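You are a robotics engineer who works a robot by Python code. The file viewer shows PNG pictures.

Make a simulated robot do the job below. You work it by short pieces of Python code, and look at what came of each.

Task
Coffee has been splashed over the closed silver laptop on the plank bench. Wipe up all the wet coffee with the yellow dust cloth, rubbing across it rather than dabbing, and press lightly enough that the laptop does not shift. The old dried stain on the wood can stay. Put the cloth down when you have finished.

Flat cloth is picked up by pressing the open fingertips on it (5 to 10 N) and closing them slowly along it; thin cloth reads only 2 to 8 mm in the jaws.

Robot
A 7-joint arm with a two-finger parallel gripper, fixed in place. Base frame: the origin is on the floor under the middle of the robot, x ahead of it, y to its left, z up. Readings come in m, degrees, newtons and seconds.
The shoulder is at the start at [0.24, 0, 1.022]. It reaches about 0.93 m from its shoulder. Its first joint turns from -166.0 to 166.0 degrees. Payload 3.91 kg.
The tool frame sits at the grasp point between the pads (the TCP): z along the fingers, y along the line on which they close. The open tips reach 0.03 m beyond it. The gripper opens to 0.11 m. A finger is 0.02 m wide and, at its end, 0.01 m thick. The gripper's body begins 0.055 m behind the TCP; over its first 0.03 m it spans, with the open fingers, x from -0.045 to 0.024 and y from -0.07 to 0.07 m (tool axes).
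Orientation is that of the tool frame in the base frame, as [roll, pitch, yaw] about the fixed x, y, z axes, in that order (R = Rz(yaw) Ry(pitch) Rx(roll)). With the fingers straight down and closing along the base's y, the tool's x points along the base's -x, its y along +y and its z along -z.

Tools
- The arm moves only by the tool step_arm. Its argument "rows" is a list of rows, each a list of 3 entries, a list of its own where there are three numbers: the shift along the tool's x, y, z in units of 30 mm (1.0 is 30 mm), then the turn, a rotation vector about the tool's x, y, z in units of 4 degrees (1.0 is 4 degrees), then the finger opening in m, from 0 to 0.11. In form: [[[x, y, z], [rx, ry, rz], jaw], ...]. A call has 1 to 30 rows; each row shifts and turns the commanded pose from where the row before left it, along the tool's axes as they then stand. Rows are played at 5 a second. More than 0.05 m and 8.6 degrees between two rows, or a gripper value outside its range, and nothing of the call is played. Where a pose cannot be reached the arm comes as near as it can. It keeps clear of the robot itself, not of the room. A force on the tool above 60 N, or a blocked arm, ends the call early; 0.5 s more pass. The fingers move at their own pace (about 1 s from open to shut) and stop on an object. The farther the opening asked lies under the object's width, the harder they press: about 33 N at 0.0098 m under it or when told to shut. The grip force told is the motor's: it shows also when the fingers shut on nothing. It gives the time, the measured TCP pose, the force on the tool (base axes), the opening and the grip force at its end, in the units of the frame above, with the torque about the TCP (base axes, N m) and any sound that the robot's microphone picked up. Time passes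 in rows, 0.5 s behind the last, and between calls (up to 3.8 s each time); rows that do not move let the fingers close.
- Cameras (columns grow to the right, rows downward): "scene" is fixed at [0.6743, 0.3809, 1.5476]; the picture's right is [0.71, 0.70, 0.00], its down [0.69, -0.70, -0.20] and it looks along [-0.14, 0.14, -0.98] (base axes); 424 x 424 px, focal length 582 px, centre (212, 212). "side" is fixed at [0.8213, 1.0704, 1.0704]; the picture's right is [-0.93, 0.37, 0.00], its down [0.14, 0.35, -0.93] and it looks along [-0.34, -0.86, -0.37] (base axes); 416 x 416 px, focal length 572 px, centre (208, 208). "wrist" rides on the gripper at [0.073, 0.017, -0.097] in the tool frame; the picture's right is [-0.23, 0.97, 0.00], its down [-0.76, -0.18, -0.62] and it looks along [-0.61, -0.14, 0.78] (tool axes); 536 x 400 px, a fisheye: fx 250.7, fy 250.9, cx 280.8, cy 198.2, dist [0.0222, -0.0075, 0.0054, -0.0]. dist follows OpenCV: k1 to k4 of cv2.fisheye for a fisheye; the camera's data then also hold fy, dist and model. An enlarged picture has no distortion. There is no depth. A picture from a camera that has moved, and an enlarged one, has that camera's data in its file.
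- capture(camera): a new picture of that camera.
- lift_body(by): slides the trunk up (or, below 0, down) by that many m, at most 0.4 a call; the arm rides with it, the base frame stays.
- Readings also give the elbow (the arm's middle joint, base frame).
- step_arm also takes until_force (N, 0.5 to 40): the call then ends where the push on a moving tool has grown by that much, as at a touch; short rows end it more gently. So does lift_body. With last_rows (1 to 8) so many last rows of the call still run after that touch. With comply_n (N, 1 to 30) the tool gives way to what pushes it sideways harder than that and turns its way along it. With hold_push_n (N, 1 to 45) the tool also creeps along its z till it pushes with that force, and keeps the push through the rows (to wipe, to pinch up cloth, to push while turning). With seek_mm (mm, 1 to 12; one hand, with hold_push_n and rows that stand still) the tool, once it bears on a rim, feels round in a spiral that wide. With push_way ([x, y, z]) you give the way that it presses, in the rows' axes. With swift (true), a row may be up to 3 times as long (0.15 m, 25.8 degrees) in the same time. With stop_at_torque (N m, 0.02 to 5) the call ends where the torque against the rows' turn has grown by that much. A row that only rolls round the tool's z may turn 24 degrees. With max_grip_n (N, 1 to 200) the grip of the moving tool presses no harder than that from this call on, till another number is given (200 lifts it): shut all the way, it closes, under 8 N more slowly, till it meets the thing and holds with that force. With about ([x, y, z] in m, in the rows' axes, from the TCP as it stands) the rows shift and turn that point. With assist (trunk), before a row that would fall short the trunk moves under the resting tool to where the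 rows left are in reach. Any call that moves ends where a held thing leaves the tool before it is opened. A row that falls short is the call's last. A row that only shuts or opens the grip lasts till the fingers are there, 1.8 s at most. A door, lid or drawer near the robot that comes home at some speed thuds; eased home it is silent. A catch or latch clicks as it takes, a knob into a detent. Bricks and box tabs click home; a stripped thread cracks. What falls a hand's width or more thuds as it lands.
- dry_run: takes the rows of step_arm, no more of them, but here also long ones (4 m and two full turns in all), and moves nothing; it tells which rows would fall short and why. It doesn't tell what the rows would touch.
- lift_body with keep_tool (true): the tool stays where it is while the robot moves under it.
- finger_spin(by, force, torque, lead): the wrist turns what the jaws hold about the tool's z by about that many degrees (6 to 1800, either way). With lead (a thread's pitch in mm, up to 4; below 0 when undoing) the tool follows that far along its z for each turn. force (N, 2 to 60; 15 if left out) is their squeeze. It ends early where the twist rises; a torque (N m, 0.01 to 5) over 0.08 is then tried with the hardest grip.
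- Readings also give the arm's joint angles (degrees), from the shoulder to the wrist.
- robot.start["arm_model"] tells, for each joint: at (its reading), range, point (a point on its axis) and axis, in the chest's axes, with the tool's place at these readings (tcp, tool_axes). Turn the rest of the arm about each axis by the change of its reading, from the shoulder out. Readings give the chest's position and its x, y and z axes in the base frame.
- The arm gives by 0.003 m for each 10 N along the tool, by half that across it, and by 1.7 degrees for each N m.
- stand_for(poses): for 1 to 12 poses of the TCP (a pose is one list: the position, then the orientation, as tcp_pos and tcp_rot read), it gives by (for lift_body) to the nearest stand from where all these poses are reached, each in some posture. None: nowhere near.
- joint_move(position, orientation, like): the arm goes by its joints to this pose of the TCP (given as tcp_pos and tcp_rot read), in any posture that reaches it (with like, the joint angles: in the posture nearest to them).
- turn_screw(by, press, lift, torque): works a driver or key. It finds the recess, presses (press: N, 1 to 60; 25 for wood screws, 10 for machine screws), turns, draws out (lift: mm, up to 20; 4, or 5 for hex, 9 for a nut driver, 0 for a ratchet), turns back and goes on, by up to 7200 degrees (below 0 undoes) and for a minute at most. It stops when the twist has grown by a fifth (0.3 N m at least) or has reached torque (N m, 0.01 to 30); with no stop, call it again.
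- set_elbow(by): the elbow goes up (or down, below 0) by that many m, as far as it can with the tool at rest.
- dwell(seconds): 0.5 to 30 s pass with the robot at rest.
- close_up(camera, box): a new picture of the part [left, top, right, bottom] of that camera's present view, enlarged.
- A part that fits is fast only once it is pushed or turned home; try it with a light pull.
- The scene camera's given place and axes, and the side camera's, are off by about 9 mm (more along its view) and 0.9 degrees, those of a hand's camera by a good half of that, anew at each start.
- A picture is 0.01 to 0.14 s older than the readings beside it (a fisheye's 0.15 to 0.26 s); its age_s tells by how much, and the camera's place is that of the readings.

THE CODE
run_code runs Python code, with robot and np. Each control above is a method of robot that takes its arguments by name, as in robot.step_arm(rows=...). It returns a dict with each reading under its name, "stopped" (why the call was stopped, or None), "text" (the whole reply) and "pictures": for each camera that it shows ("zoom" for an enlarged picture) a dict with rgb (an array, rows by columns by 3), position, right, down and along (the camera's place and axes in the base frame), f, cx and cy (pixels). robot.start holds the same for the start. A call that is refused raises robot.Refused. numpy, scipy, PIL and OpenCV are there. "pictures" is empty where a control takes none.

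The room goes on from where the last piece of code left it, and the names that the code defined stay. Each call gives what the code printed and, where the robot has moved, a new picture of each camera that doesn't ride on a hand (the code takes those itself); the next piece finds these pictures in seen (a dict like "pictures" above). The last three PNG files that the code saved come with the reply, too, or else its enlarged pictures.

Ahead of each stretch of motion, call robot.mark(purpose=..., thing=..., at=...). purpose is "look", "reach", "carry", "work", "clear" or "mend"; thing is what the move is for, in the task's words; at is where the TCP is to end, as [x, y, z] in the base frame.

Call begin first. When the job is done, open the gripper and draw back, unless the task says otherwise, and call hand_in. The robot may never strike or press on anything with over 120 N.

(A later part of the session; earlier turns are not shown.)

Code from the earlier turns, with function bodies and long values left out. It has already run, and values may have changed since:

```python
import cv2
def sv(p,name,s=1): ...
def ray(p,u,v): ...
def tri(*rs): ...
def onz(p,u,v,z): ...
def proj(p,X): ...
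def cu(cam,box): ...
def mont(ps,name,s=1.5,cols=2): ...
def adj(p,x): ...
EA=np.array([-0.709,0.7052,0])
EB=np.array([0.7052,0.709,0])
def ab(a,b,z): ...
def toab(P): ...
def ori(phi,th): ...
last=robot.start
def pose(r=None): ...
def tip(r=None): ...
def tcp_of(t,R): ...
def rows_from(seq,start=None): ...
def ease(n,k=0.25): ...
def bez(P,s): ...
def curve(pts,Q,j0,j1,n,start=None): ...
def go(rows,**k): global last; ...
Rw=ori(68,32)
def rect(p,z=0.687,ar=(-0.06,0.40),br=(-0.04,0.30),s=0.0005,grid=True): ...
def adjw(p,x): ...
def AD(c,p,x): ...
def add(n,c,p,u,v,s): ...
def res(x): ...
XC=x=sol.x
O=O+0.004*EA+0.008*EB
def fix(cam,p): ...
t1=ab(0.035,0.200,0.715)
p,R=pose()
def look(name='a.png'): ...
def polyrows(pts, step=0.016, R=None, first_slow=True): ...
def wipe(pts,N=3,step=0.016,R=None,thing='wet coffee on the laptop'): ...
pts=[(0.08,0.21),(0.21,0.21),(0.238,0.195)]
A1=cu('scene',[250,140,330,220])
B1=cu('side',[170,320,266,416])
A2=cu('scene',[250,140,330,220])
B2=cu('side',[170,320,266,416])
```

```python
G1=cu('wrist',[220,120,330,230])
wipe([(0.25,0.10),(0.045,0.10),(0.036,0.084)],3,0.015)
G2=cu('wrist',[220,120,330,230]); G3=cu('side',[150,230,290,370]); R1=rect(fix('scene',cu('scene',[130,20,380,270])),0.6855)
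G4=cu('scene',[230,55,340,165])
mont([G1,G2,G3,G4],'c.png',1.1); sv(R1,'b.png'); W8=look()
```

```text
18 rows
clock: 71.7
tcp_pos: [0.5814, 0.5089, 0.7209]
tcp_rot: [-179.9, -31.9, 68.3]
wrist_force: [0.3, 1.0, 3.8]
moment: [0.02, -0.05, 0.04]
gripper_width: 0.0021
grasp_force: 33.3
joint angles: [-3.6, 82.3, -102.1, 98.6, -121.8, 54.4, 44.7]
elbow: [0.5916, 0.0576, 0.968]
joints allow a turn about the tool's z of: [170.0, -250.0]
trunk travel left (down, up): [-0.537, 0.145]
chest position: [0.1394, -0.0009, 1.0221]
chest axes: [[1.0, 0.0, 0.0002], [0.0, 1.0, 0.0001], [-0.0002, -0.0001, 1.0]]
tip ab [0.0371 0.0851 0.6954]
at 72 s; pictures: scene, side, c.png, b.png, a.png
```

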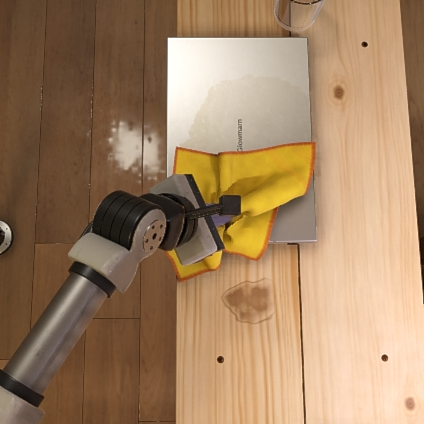

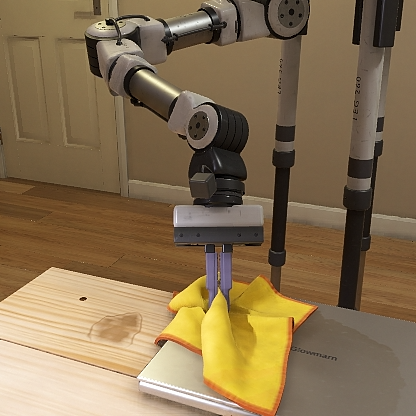

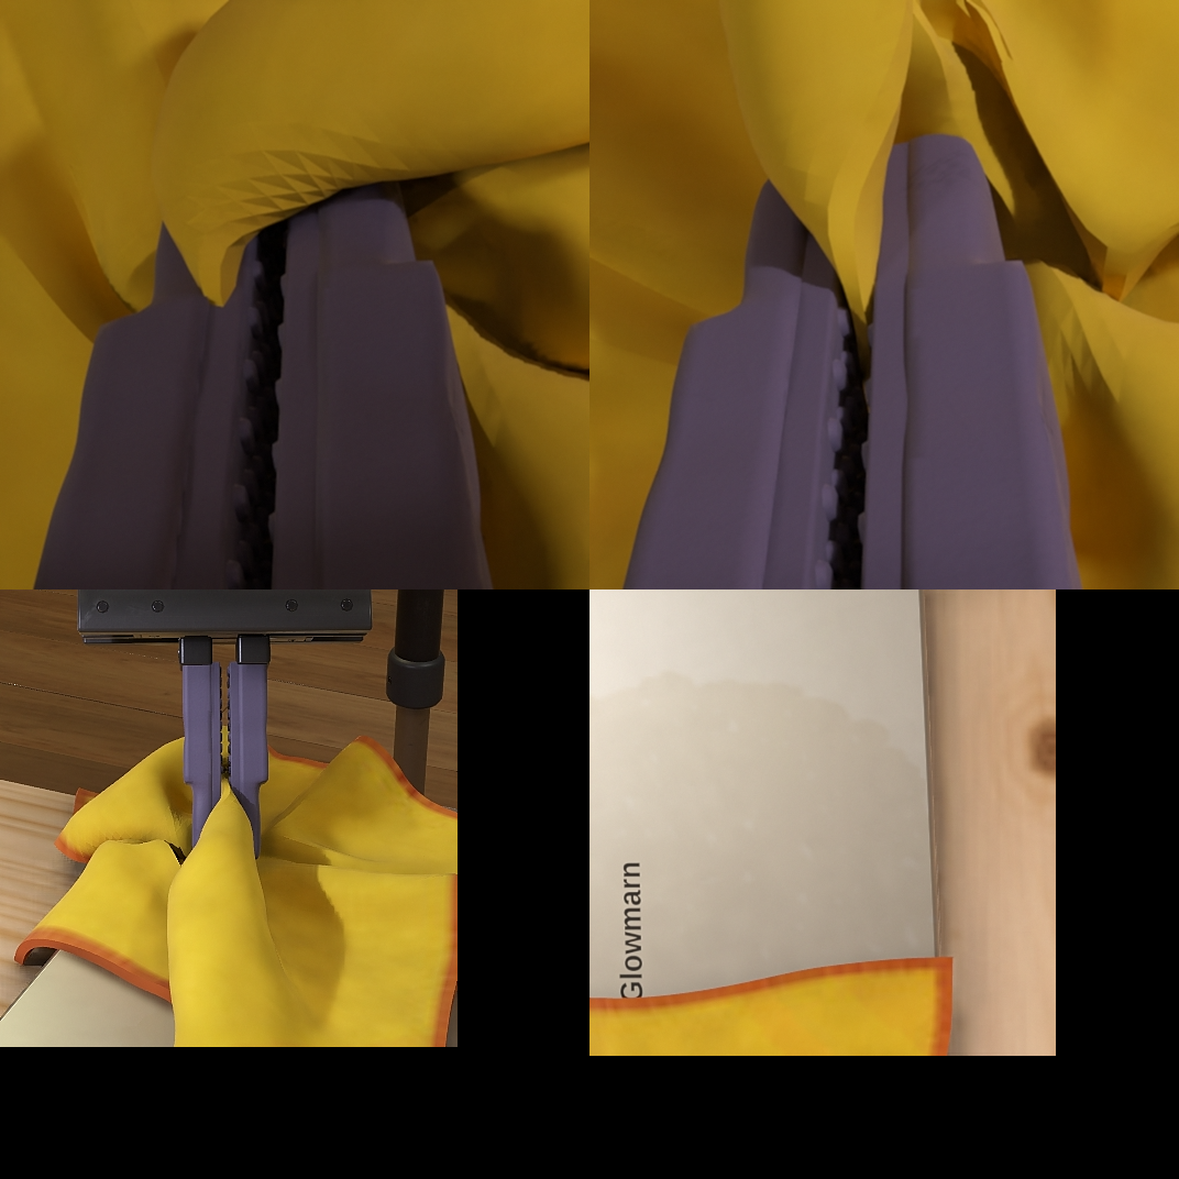

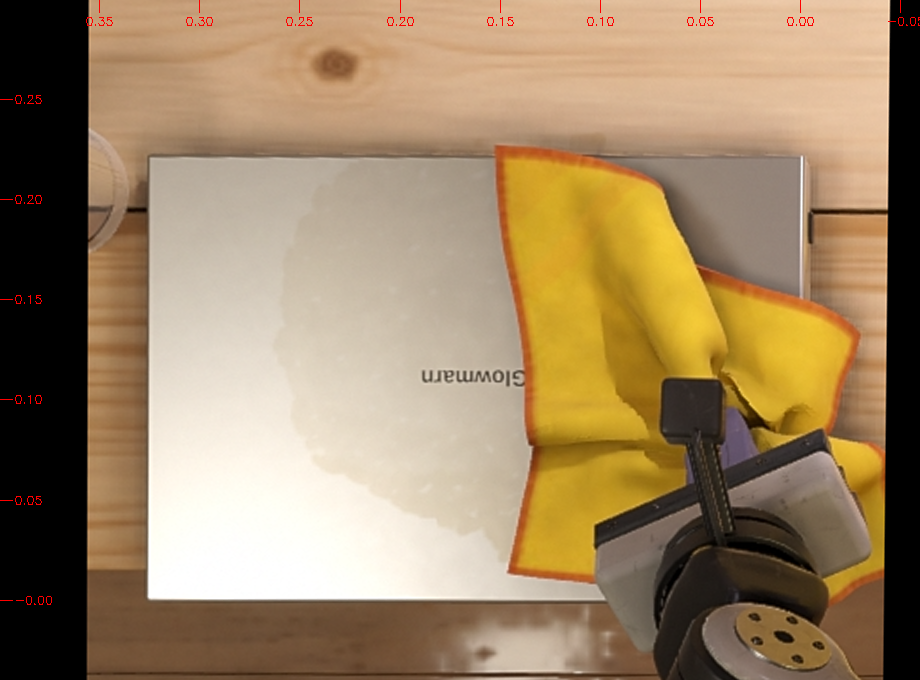

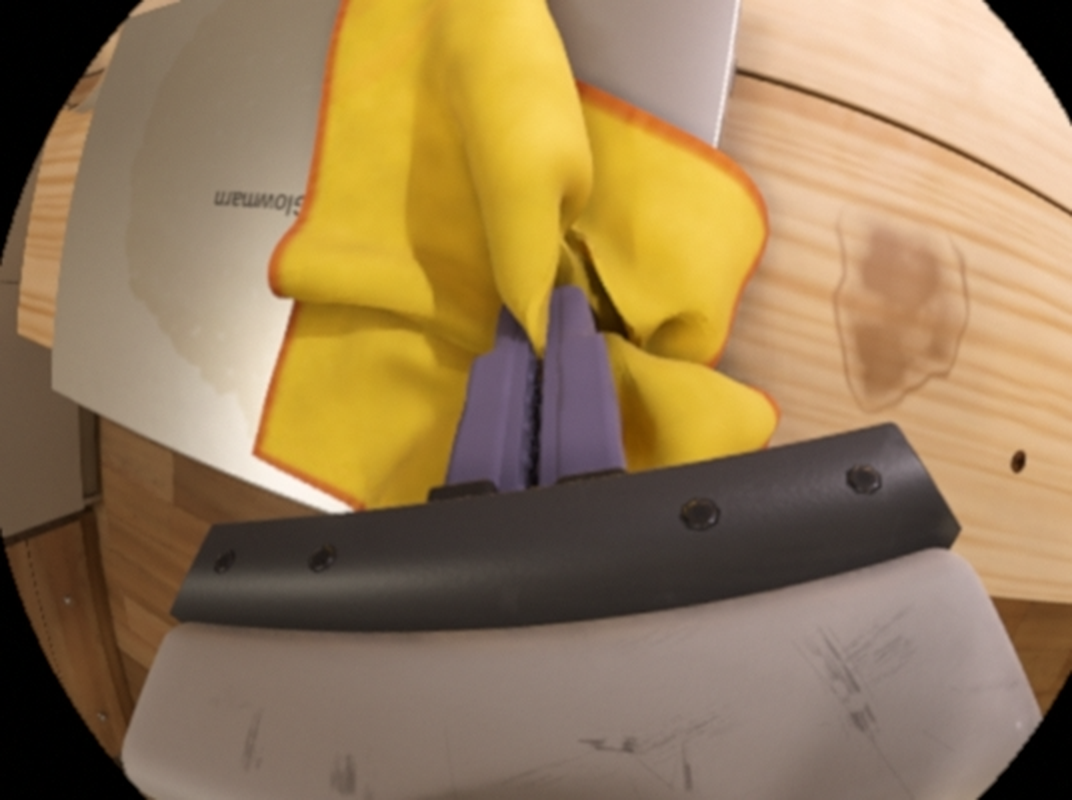

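```python
def tint(im):
    f=cv2.GaussianBlur(im.astype(np.float32),(0,0),2)+1
    return np.log(f[...,0]/f[...,2])
def tintim(im,lo=0.03,hi=0.33): return cv2.applyColorMap((np.clip((tint(im)-lo)/(hi-lo),0,1)*255).astype(np.uint8),cv2.COLORMAP_TURBO)[...,::-1].copy()
def top(): return rect(fix('scene',cu('scene',[130,20,380,270])),0.6855)
wipe([(0.055,0.068),(0.24,0.07),(0.245,0.055)],3,0.015)
R2=top()
wipe([(0.19,0.04),(0.10,0.038),(0.05,0.055),(0.032,0.08)],3,0.015)
R3=top()
mont([R2,R3,tintim(R1),tintim(R3)],'b.png',0.8); W9=look()
```

```text
17 rows
clock: 75.5
tcp_pos: [0.4135, 0.6336, 0.7194]
tcp_rot: [-179.9, -31.9, 68.3]
wrist_force: [1.3, 0.0, 3.0]
moment: [0.05, -0.02, 0.05]
gripper_width: 0.0021
grasp_force: 32.8
joint angles: [-30.6, 79.2, -97.8, 88.8, -128.6, 64.2, 61.0]
elbow: [0.5246, 0.2088, 0.9497]
joints allow a turn about the tool's z of: [140.0, -260.0]
trunk travel left (down, up): [-0.537, 0.145]
chest position: [0.1396, -0.0009, 1.022]
chest axes: [[1.0, 0.0, 0.0001], [0.0, 1.0, 0.0002], [-0.0001, -0.0002, 1.0]]
tip ab [0.2441 0.0551 0.6939]
18 rows
clock: 79.8
tcp_pos: [0.5792, 0.5017, 0.7208]
tcp_rot: [-179.8, -31.9, 68.4]
wrist_force: [-0.7, -0.5, 3.0]
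moment: [0.04, 0.0, 0.07]
gripper_width: 0.0021
grasp_force: 32.9
joint angles: [-2.3, 81.1, -101.3, 100.0, -122.7, 55.7, 44.2]
elbow: [0.5925, 0.0489, 0.9601]
joints allow a turn about the tool's z of: [170.0, -250.0]
trunk travel left (down, up): [-0.537, 0.145]
chest position: [0.1395, -0.0009, 1.022]
chest axes: [[1.0, 0.0, 0.0002], [0.0, 1.0, 0.0002], [-0.0002, -0.0002, 1.0]]
tip ab [0.0337 0.0785 0.6953]
at 80 s; pictures: scene, side, b.png, a.png
```

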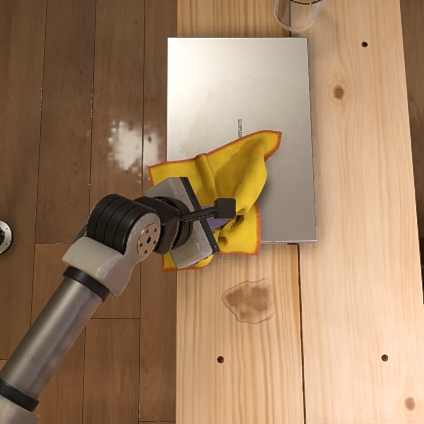

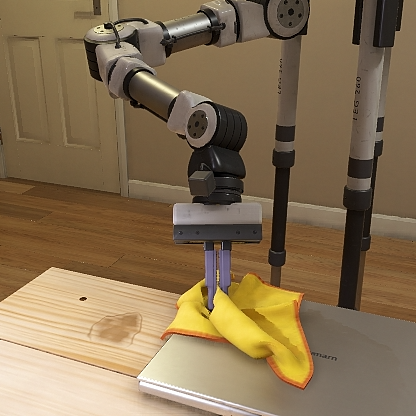

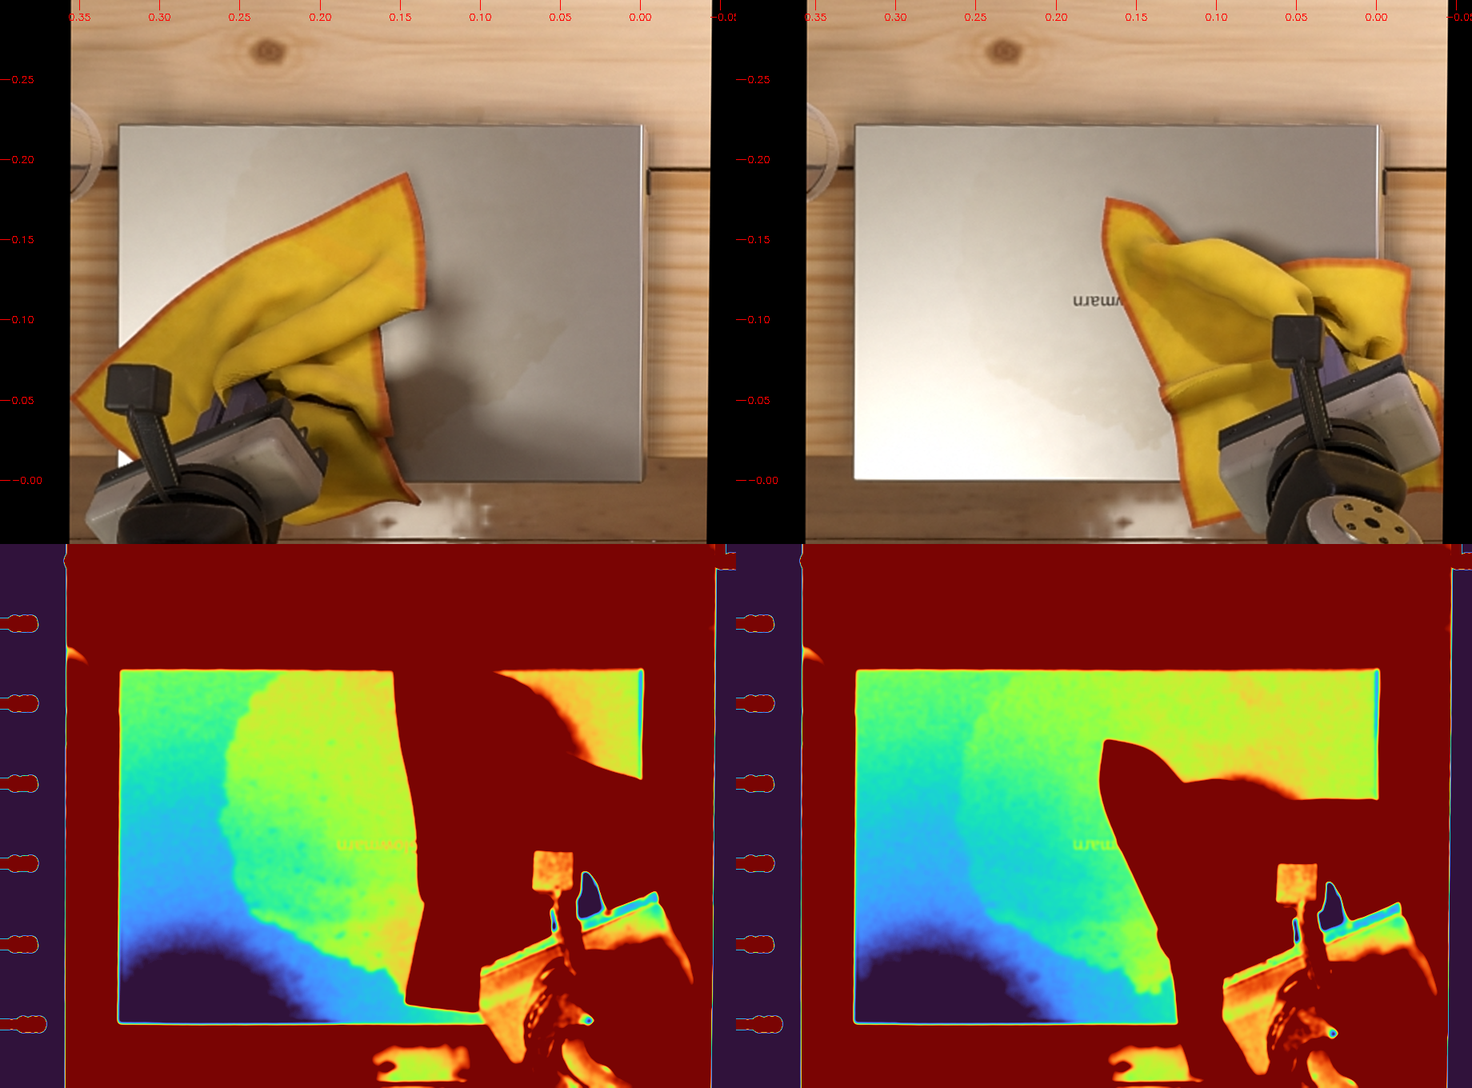

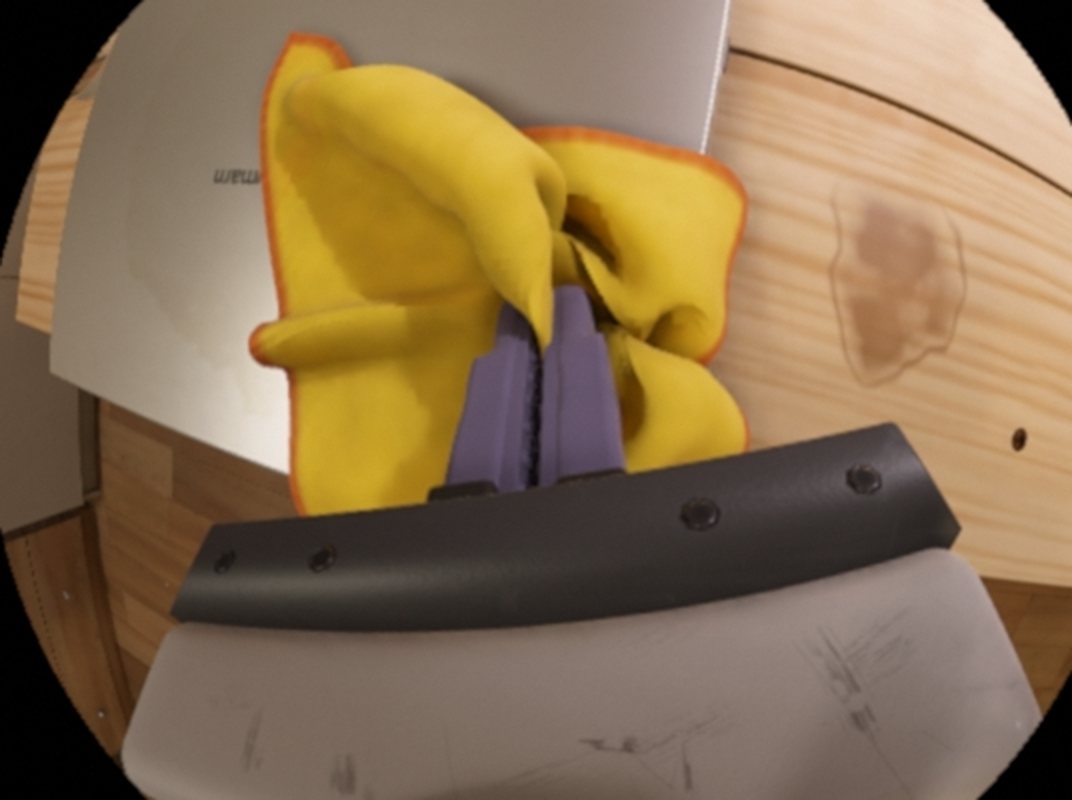

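```python
a1=cu('scene',[285,140,345,200]); a2=cu('scene',[285,90,345,150]); b1=cu('side',[225,386,285,416]); b2=cu('side',[235,400,265,416])
mont([a1,a2,b1,b2],'a.png',1.5)
```

```text
at 80 s; pictures: a.png
```

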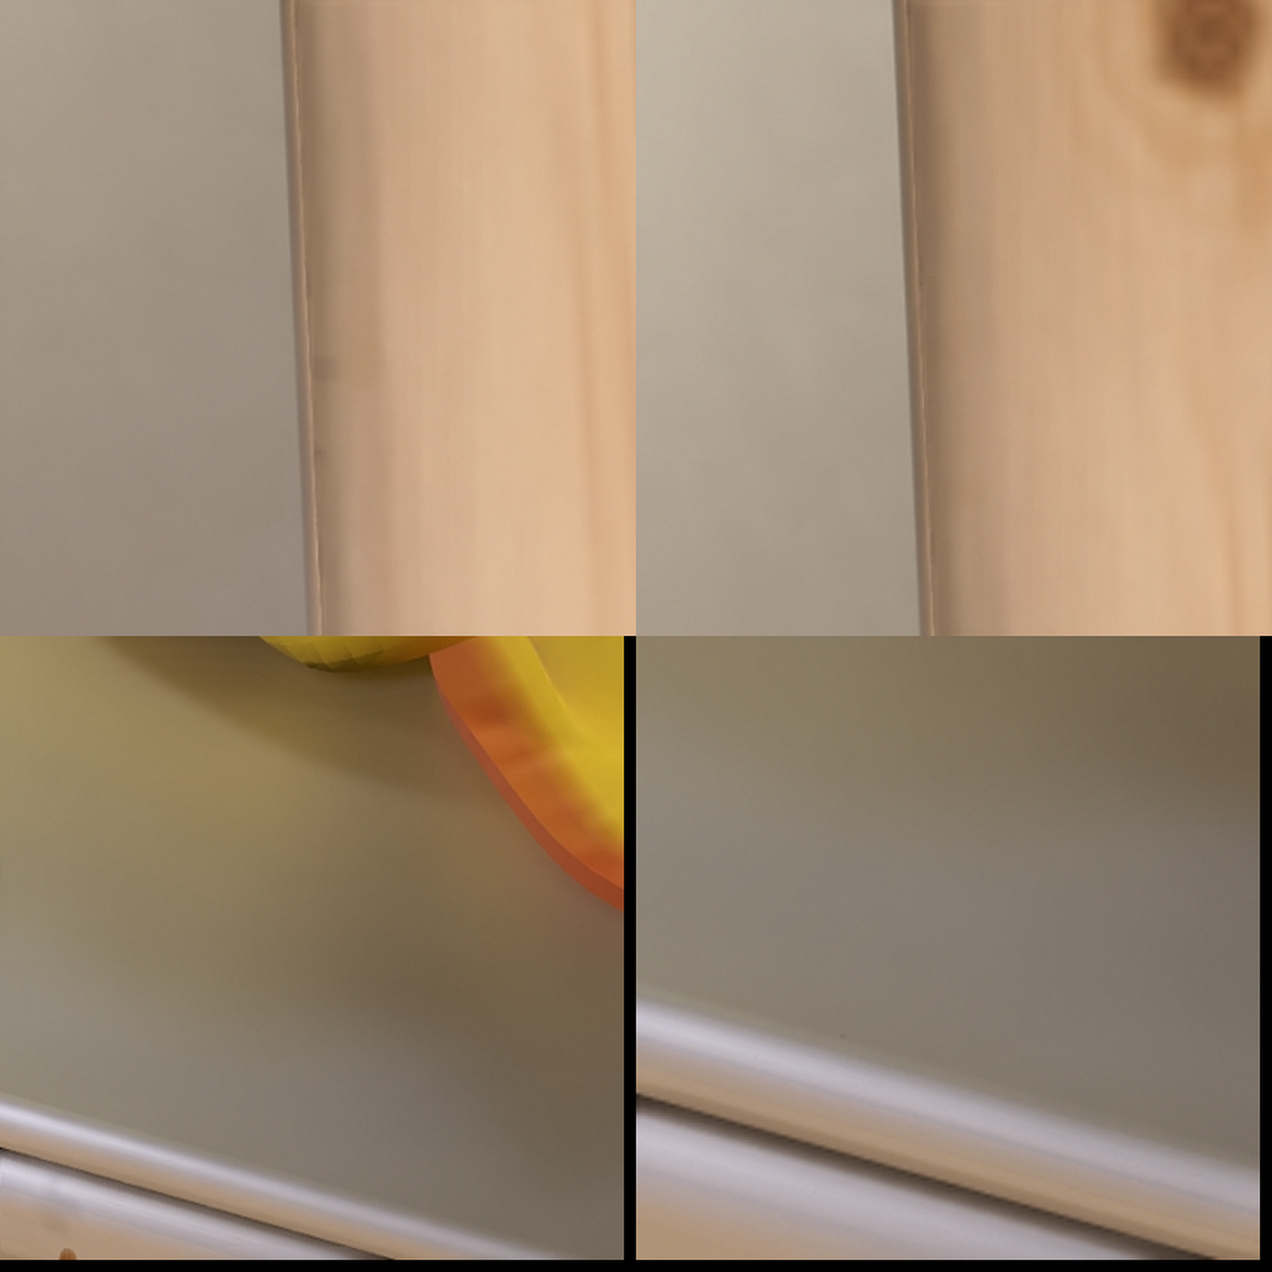

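```python
wipe([(0.06,0.085),(0.24,0.085),(0.258,0.105),(0.258,0.135)],3,0.016)
wipe([(0.24,0.152),(0.05,0.152),(0.035,0.172)],3,0.016)
R4=top()
wipe([(0.055,0.19),(0.195,0.195),(0.222,0.21)],3,0.016)
R5=top()
mont([R4,R5,tintim(R4),tintim(R5)],'b.png',0.8); W10=look()
```

```text
18 rows
clock: 84.0
tcp_pos: [0.4604, 0.6986, 0.7201]
tcp_rot: [-179.9, -31.9, 68.3]
wrist_force: [-0.5, -0.1, 1.4]
moment: [0.0, -0.03, 0.02]
gripper_width: 0.0021
grasp_force: 32.7
joint angles: [-38.7, 78.7, -94.0, 67.5, -121.8, 58.4, 47.0]
elbow: [0.4928, 0.2475, 0.9487]
joints allow a turn about the tool's z of: [150.0, -220.0]
trunk travel left (down, up): [-0.537, 0.145]
chest position: [0.1395, -0.001, 1.022]
chest axes: [[1.0, 0.0, 0.0002], [0.0, 1.0, 0.0003], [-0.0002, -0.0003, 1.0]]
tip ab [0.2567 0.1343 0.6946]
16 rows
clock: 87.8
tcp_pos: [0.6445, 0.5693, 0.7207]
tcp_rot: [-179.8, -31.9, 68.3]
wrist_force: [-0.1, -0.8, 3.0]
moment: [-0.01, 0.01, 0.06]
gripper_width: 0.0021
grasp_force: 33.2
joint angles: [-12.7, 78.4, -95.0, 76.9, -114.6, 53.5, 28.2]
elbow: [0.58, 0.1118, 0.95]
joints allow a turn about the tool's z of: [170.0, -200.0]
trunk travel left (down, up): [-0.537, 0.145]
chest position: [0.1394, -0.001, 1.0221]
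chest axes: [[1.0, 0.0, 0.0003], [0.0, 1.0, 0.0002], [-0.0003, -0.0002, 1.0]]
tip ab [0.035  0.1724 0.6952]
13 rows
clock: 91.0
tcp_pos: [0.5401, 0.7271, 0.7211]
tcp_rot: [180.0, -31.9, 68.2]
wrist_force: [0.1, 0.0, 2.8]
moment: [0.04, -0.04, 0.0]
gripper_width: 0.0021
grasp_force: 33.1
joint angles: [-44.2, 78.7, -90.7, 45.7, -112.2, 52.7, 28.1]
elbow: [0.469, 0.273, 0.9531]
joints allow a turn about the tool's z of: [150.0, -200.0]
trunk travel left (down, up): [-0.537, 0.145]
chest position: [0.1395, -0.001, 1.022]
chest axes: [[1.0, 0.0, 0.0001], [0.0, 1.0, 0.0003], [-0.0001, -0.0003, 1.0]]
tip ab [0.2202 0.2107 0.6956]
at 91 s; pictures: scene, side, b.png, a.png
```

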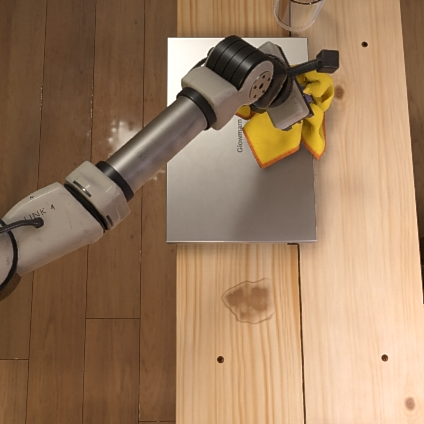

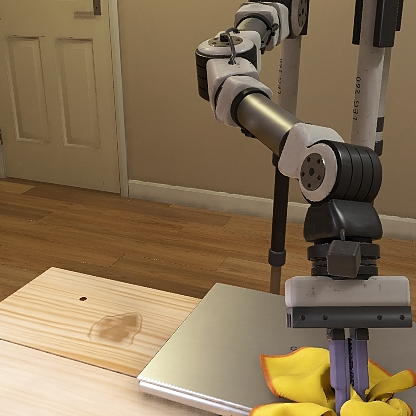

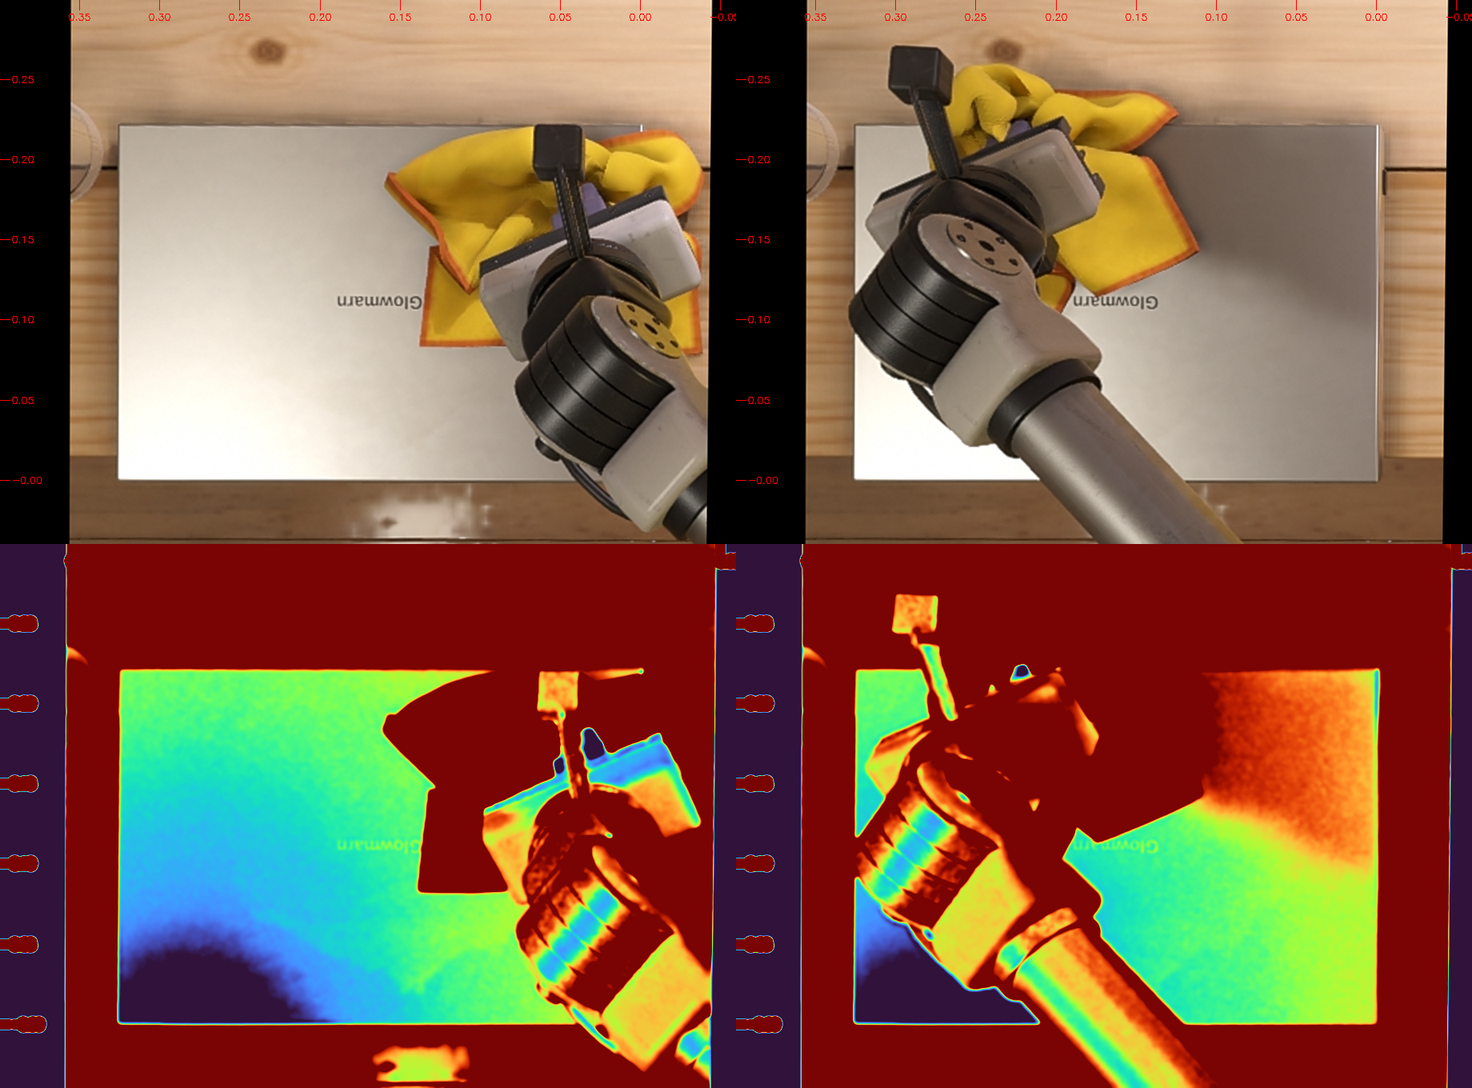

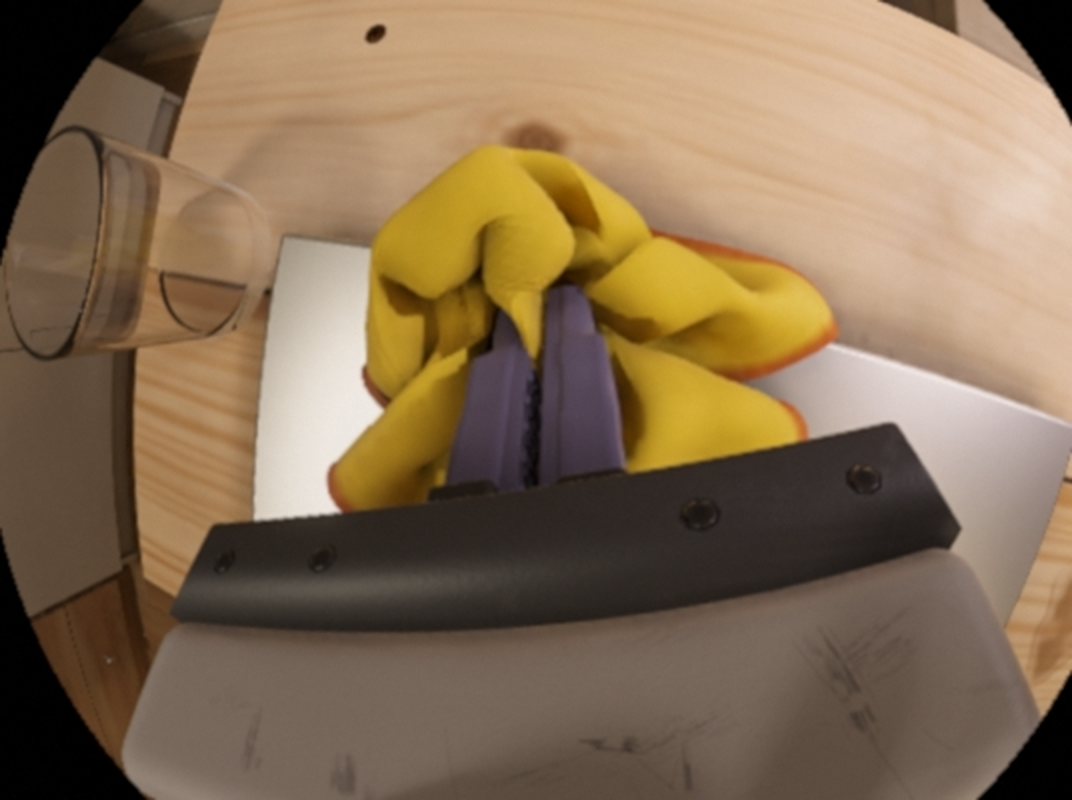

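```python
b1=cu('side',[205,376,255,416]); sv(b1,'a.png',2)
t=tip()
seq=curve([tcp_of(ab(0.219,0.225,0.706),Rw),tcp_of(ab(0.212,0.257,0.712),Rw),tcp_of(ab(0.21,0.256,0.69),Rw)],Rw,0,0,7)
sq2=[(tcp_of(ab(0.21,0.255,0.668),Rw),Rw,0),(tcp_of(ab(0.04,0.252,0.668),Rw),Rw,0)]
print(robot.dry_run(rows=rows_from(seq+sq2))['text'])
wr=ab(0.21,0.255,0.668)-Rw.apply([0,0,0.235]); print(np.linalg.norm(wr-[0.2395,-0.001,1.022]))
```

```text
would fall short: row 6, 7, 8 (row 6: the arm is stretched; short by 0.007 m and 0.0 degrees; another posture of the arm reaches the last pose; with assist the robot looks for a place from which the rows are in reach)
0.7330665106577471
at 91 s; pictures: scene, side, a.png
```

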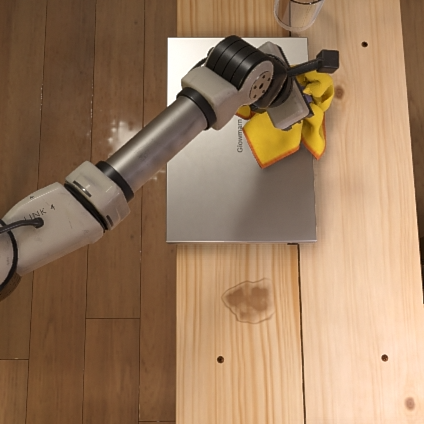

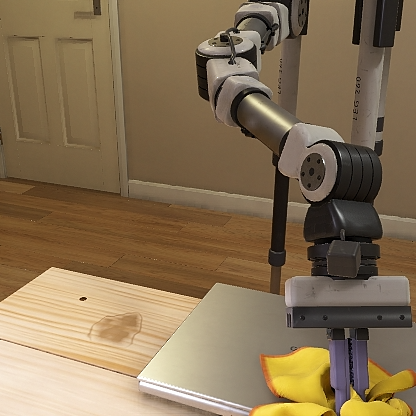

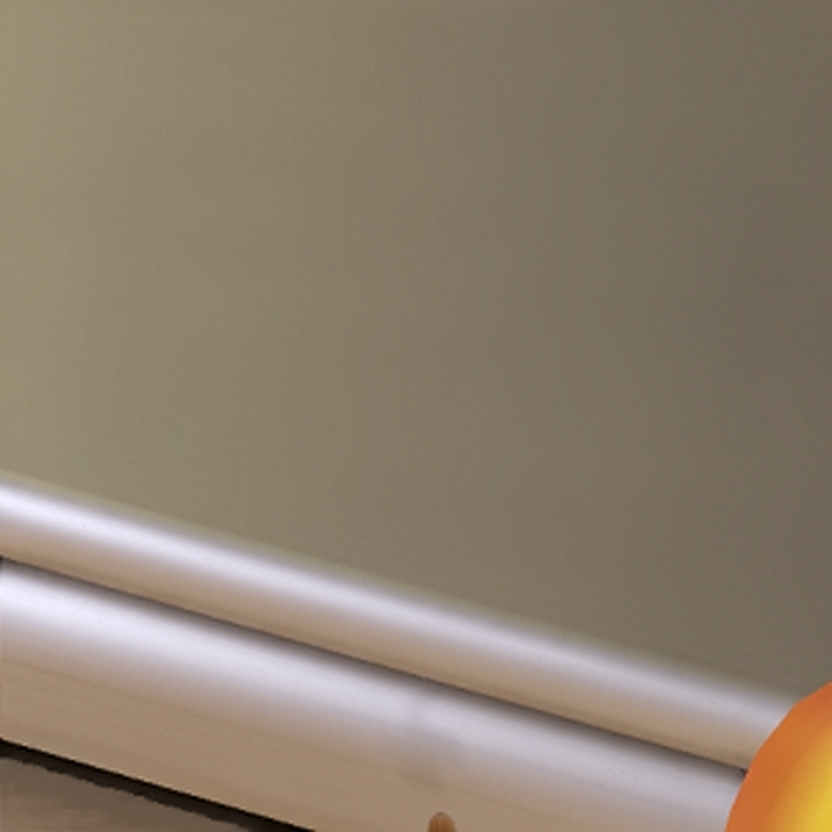

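```python
def wdist(a,b,z,R): return np.linalg.norm(ab(a,b,z)-R.apply([0,0,0.235])-[0.2395,-0.001,1.022])
def bclear(th,phi=68):
    t,dp=np.radians([th,phi-45]); return 0.222+0.01*np.cos(t)*np.cos(dp)+0.011*np.sin(dp)+0.0185*np.tan(t)*np.cos(dp)
for a_,th in[(0.205,39),(0.15,34),(0.1,30),(0.05,27),(0,25)]: print(a_,th,bclear(th),wdist(a_,bclear(th)+0.006,0.67,ori(68,th)))
Re=ori(68,39)
seq=curve([tcp_of(ab(0.219,0.225,0.708),Re),tcp_of(ab(0.208,0.260,0.712),Re),tcp_of(ab(0.205,0.259,0.69),Re)],Re,0,0,7)
sq2=[(tcp_of(ab(0.205,0.258,0.668),Re),Re,0)]
dr=robot.dry_run(rows=rows_from(seq+sq2))['text'];print(dr)
if 'every row' in dr:
    robot.mark(purpose='carry',thing='yellow dust cloth',at=tcp_of(ab(0.205,0.258,0.673),Re).tolist())
    go(rows_from(seq))
    t=tip()
    go(rows_from([(tcp_of(t+(ab(0.205,0.258,0.666)-t)*(i+1)/8,Re),Re,0) for i in range(8)]),until_force=2.5)
    W11=look(); sv(top(),'b.png')
```

```text
0.205 39 0.24724179616388253 0.7103469068943713
0.15 34 0.245415808229492 0.7055203978864424
0.1 30 0.24410174219857464 0.7042279075396067
0.05 27 0.24317668272363124 0.7040608539347913
0 25 0.24258156113714557 0.7046064010056068
every row is in reach
clock: 92.8
tcp_pos: [0.5832, 0.7492, 0.7118]
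tcp_rot: [-179.7, -39.3, 67.9]
wrist_force: [-0.2, 0.0, -0.3]
moment: [0.02, -0.02, 0.01]
gripper_width: 0.0021
grasp_force: 32.8
joint angles: [-47.8, 76.7, -88.5, 33.3, -111.4, 41.9, 20.3]
elbow: [0.4489, 0.2835, 0.941]
joints allow a turn about the tool's z of: [160.0, -190.0]
trunk travel left (down, up): [-0.537, 0.145]
chest position: [0.1397, -0.0009, 1.022]
chest axes: [[1.0, 0.0, -0.0001], [0.0, 1.0, 0.0001], [0.0001, -0.0001, 1.0]]
tip ab [0.2065 0.2597 0.6886]
clock: 94.8
tcp_pos: [0.5833, 0.7462, 0.6984]
tcp_rot: [-179.9, -39.0, 67.7]
wrist_force: [0.5, -0.2, 1.4]
moment: [-0.03, 0.02, 0.06]
gripper_width: 0.0021
grasp_force: 33.2
joint angles: [-48.8, 75.7, -88.5, 31.2, -111.0, 41.0, 19.4]
elbow: [0.4436, 0.2848, 0.9326]
joints allow a turn about the tool's z of: [160.0, -190.0]
trunk travel left (down, up): [-0.537, 0.145]
chest position: [0.1395, -0.001, 1.022]
chest axes: [[1.0, 0.0, 0.0002], [0.0, 1.0, 0.0003], [-0.0002, -0.0003, 1.0]]
stopped in row 7: the force on the tool changed by as much as was asked; the commanded pose now lies on the row's line, as far along as the tool got
tip ab [0.2041 0.2576 0.6751]
at 95 s; pictures: scene, side, a.png, b.png
```

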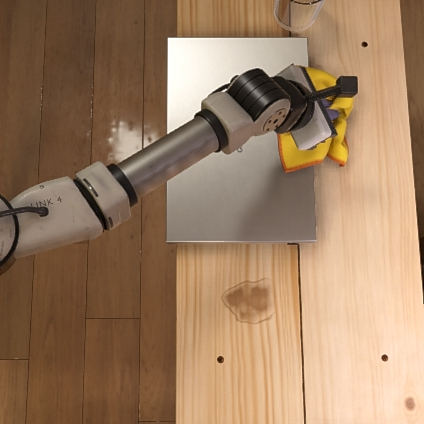

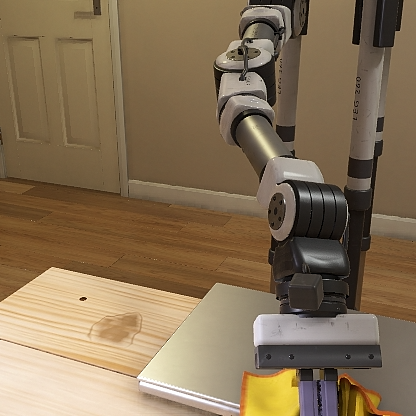

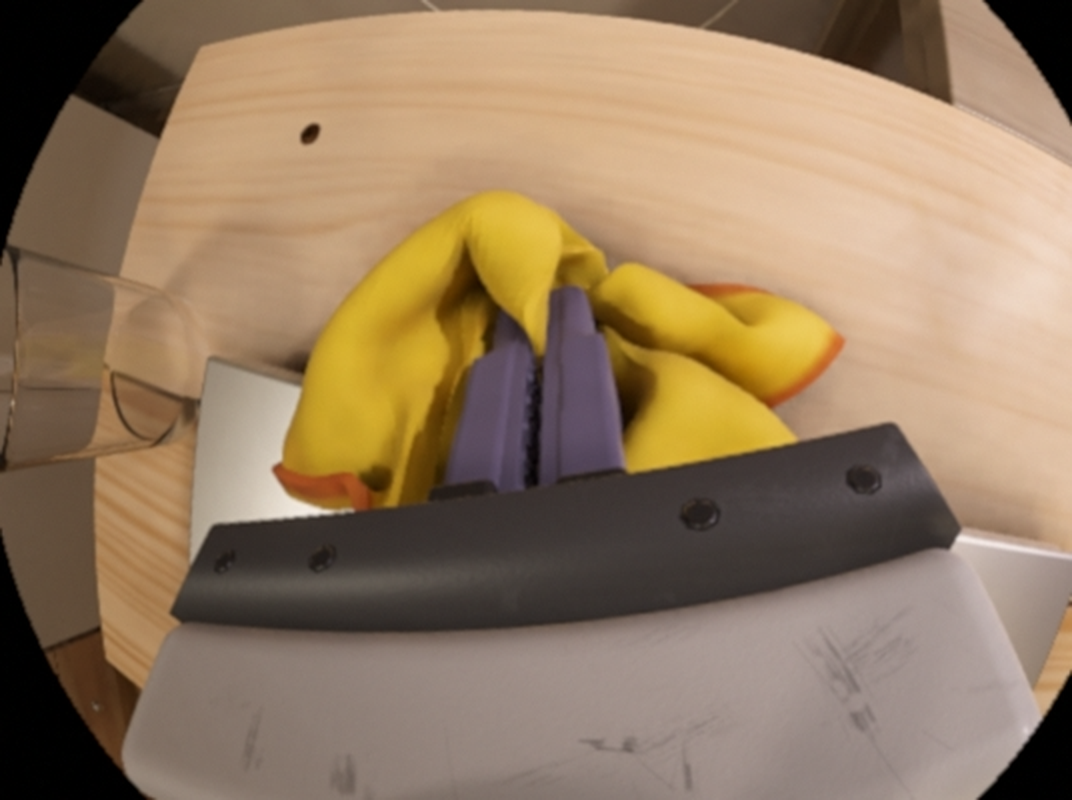

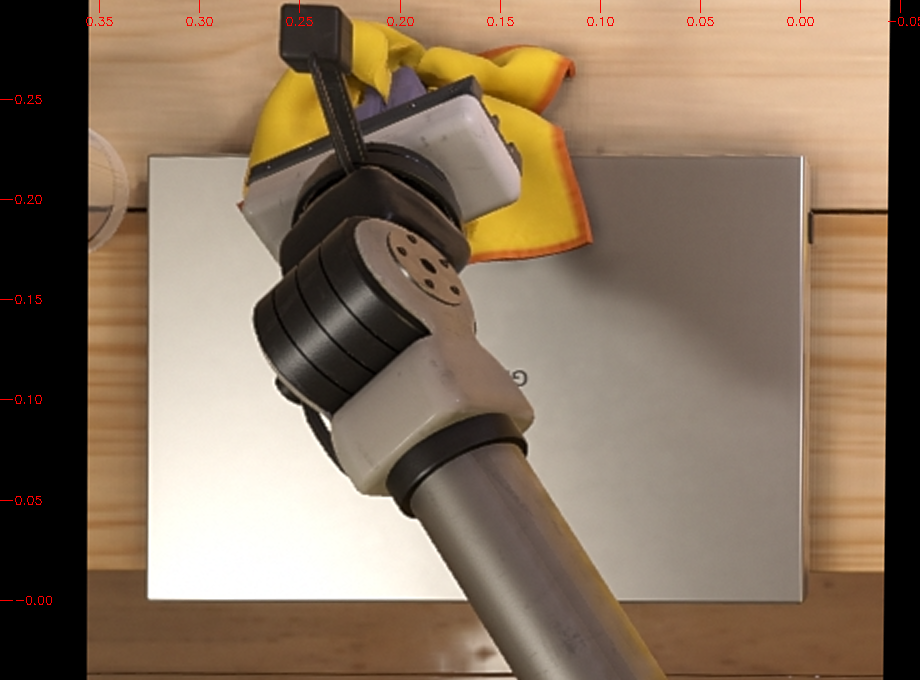

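```python
def edge_seq(keys,step=0.012):
    # keys: (a,b,tilt); z follows the low edge of the tips
    t=toab(tip()); th0=-last['tcp_rot'][1]; K=np.array([[t[0],t[1],th0]]+[list(k) for k in keys]); seq=[]
    for i in range(len(K)-1):
        n=max(1,int(np.ceil(np.linalg.norm((K[i+1]-K[i])[:2])/step)))
        for j in range(1,n+1):
            k=K[i]+(K[i+1]-K[i])*j/n; R=ori(68,k[2]); z=t[2]+0.009*(np.sin(np.radians(k[2]))-np.sin(np.radians(th0)))
            seq.append((tcp_of(ab(k[0],k[1],z),R),R,0))
    return seq
def edge(keys,N=3,step=0.012):
    seq=edge_seq(keys,step)
    robot.mark(purpose='work',thing='wet coffee that ran down behind the laptop',at=seq[-1][0].tolist())
    r=go(rows_from(seq),hold_push_n=N,push_way=seq[len(seq)//2][1].inv().apply([0,0,-1]).tolist())
    F=np.array(r['wrist_force']); print('F ab',F@EA,F@EB,F[2])
edge([(0.185,0.253,37),(0.15,0.251,34)])
sv(top(),'b.png')
```

```text
clock: 96.5
tcp_pos: [0.6195, 0.7041, 0.6982]
tcp_rot: [179.8, -34.0, 68.4]
wrist_force: [1.0, 1.0, 2.9]
moment: [0.0, 0.02, 0.06]
gripper_width: 0.0021
grasp_force: 33.0
joint angles: [-41.3, 76.2, -88.8, 38.0, -108.8, 46.9, 16.2]
elbow: [0.4803, 0.2559, 0.9364]
joints allow a turn about the tool's z of: [160.0, -190.0]
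trunk travel left (down, up): [-0.537, 0.145]
chest position: [0.1396, -0.001, 1.022]
chest axes: [[1.0, 0.0, 0.0], [0.0, 1.0, 0.0002], [0.0, -0.0002, 1.0]]
tip ab [0.148  0.2513 0.6733]
F ab -0.0037999999999999146 1.4142000000000001 2.9
at 97 s; pictures: scene, side, b.png
```

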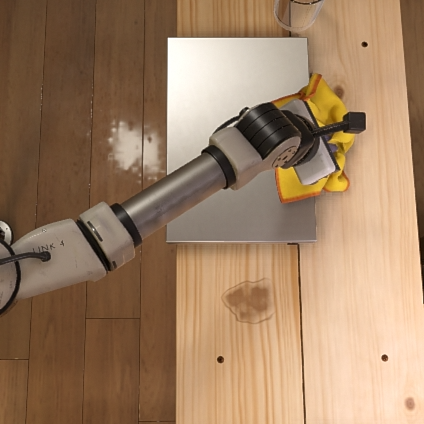

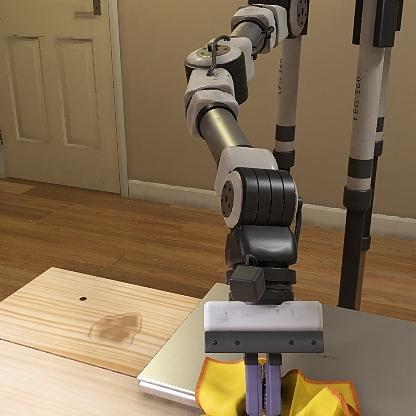

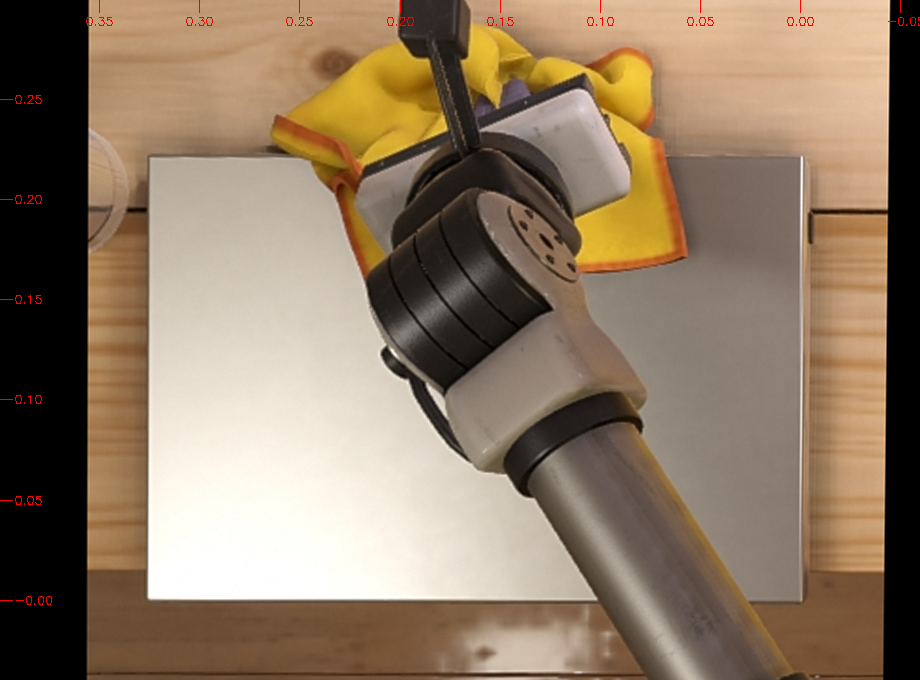

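```python
edge([(0.10,0.2493,30),(0.06,0.2487,27.5),(0.01,0.254,26),(-0.05,0.262,26)])
W12=look(); sv(top(),'b.png'); b1=cu('side',[180,346,290,416]); b2=cu('side',[205,376,255,416]); w1=cu('wrist',[40,140,200,300]); a1=cu('scene',[270,100,370,200])
mont([b1,b2,w1,a1],'c.png',1.2)
```

```text
clock: 101.0
tcp_pos: [0.7658, 0.5757, 0.6991]
tcp_rot: [-179.6, -26.0, 67.7]
wrist_force: [-1.2, -0.6, 2.0]
moment: [0.03, 0.01, 0.02]
gripper_width: 0.0021
grasp_force: 32.9
joint angles: [-28.3, 76.6, -84.5, 32.7, -98.0, 56.1, -8.0]
elbow: [0.5323, 0.1972, 0.9404]
joints allow a turn about the tool's z of: [180.0, -160.0]
trunk travel left (down, up): [-0.537, 0.145]
chest position: [0.1394, -0.0009, 1.0221]
chest axes: [[1.0, 0.0001, 0.0003], [-0.0001, 1.0, 0.0002], [-0.0003, -0.0002, 1.0]]
tip ab [-0.0475  0.26    0.6721]
F ab 0.4276799999999999 -1.2716399999999999 2.0
at 101 s; pictures: scene, side, a.png, b.png, c.png
```

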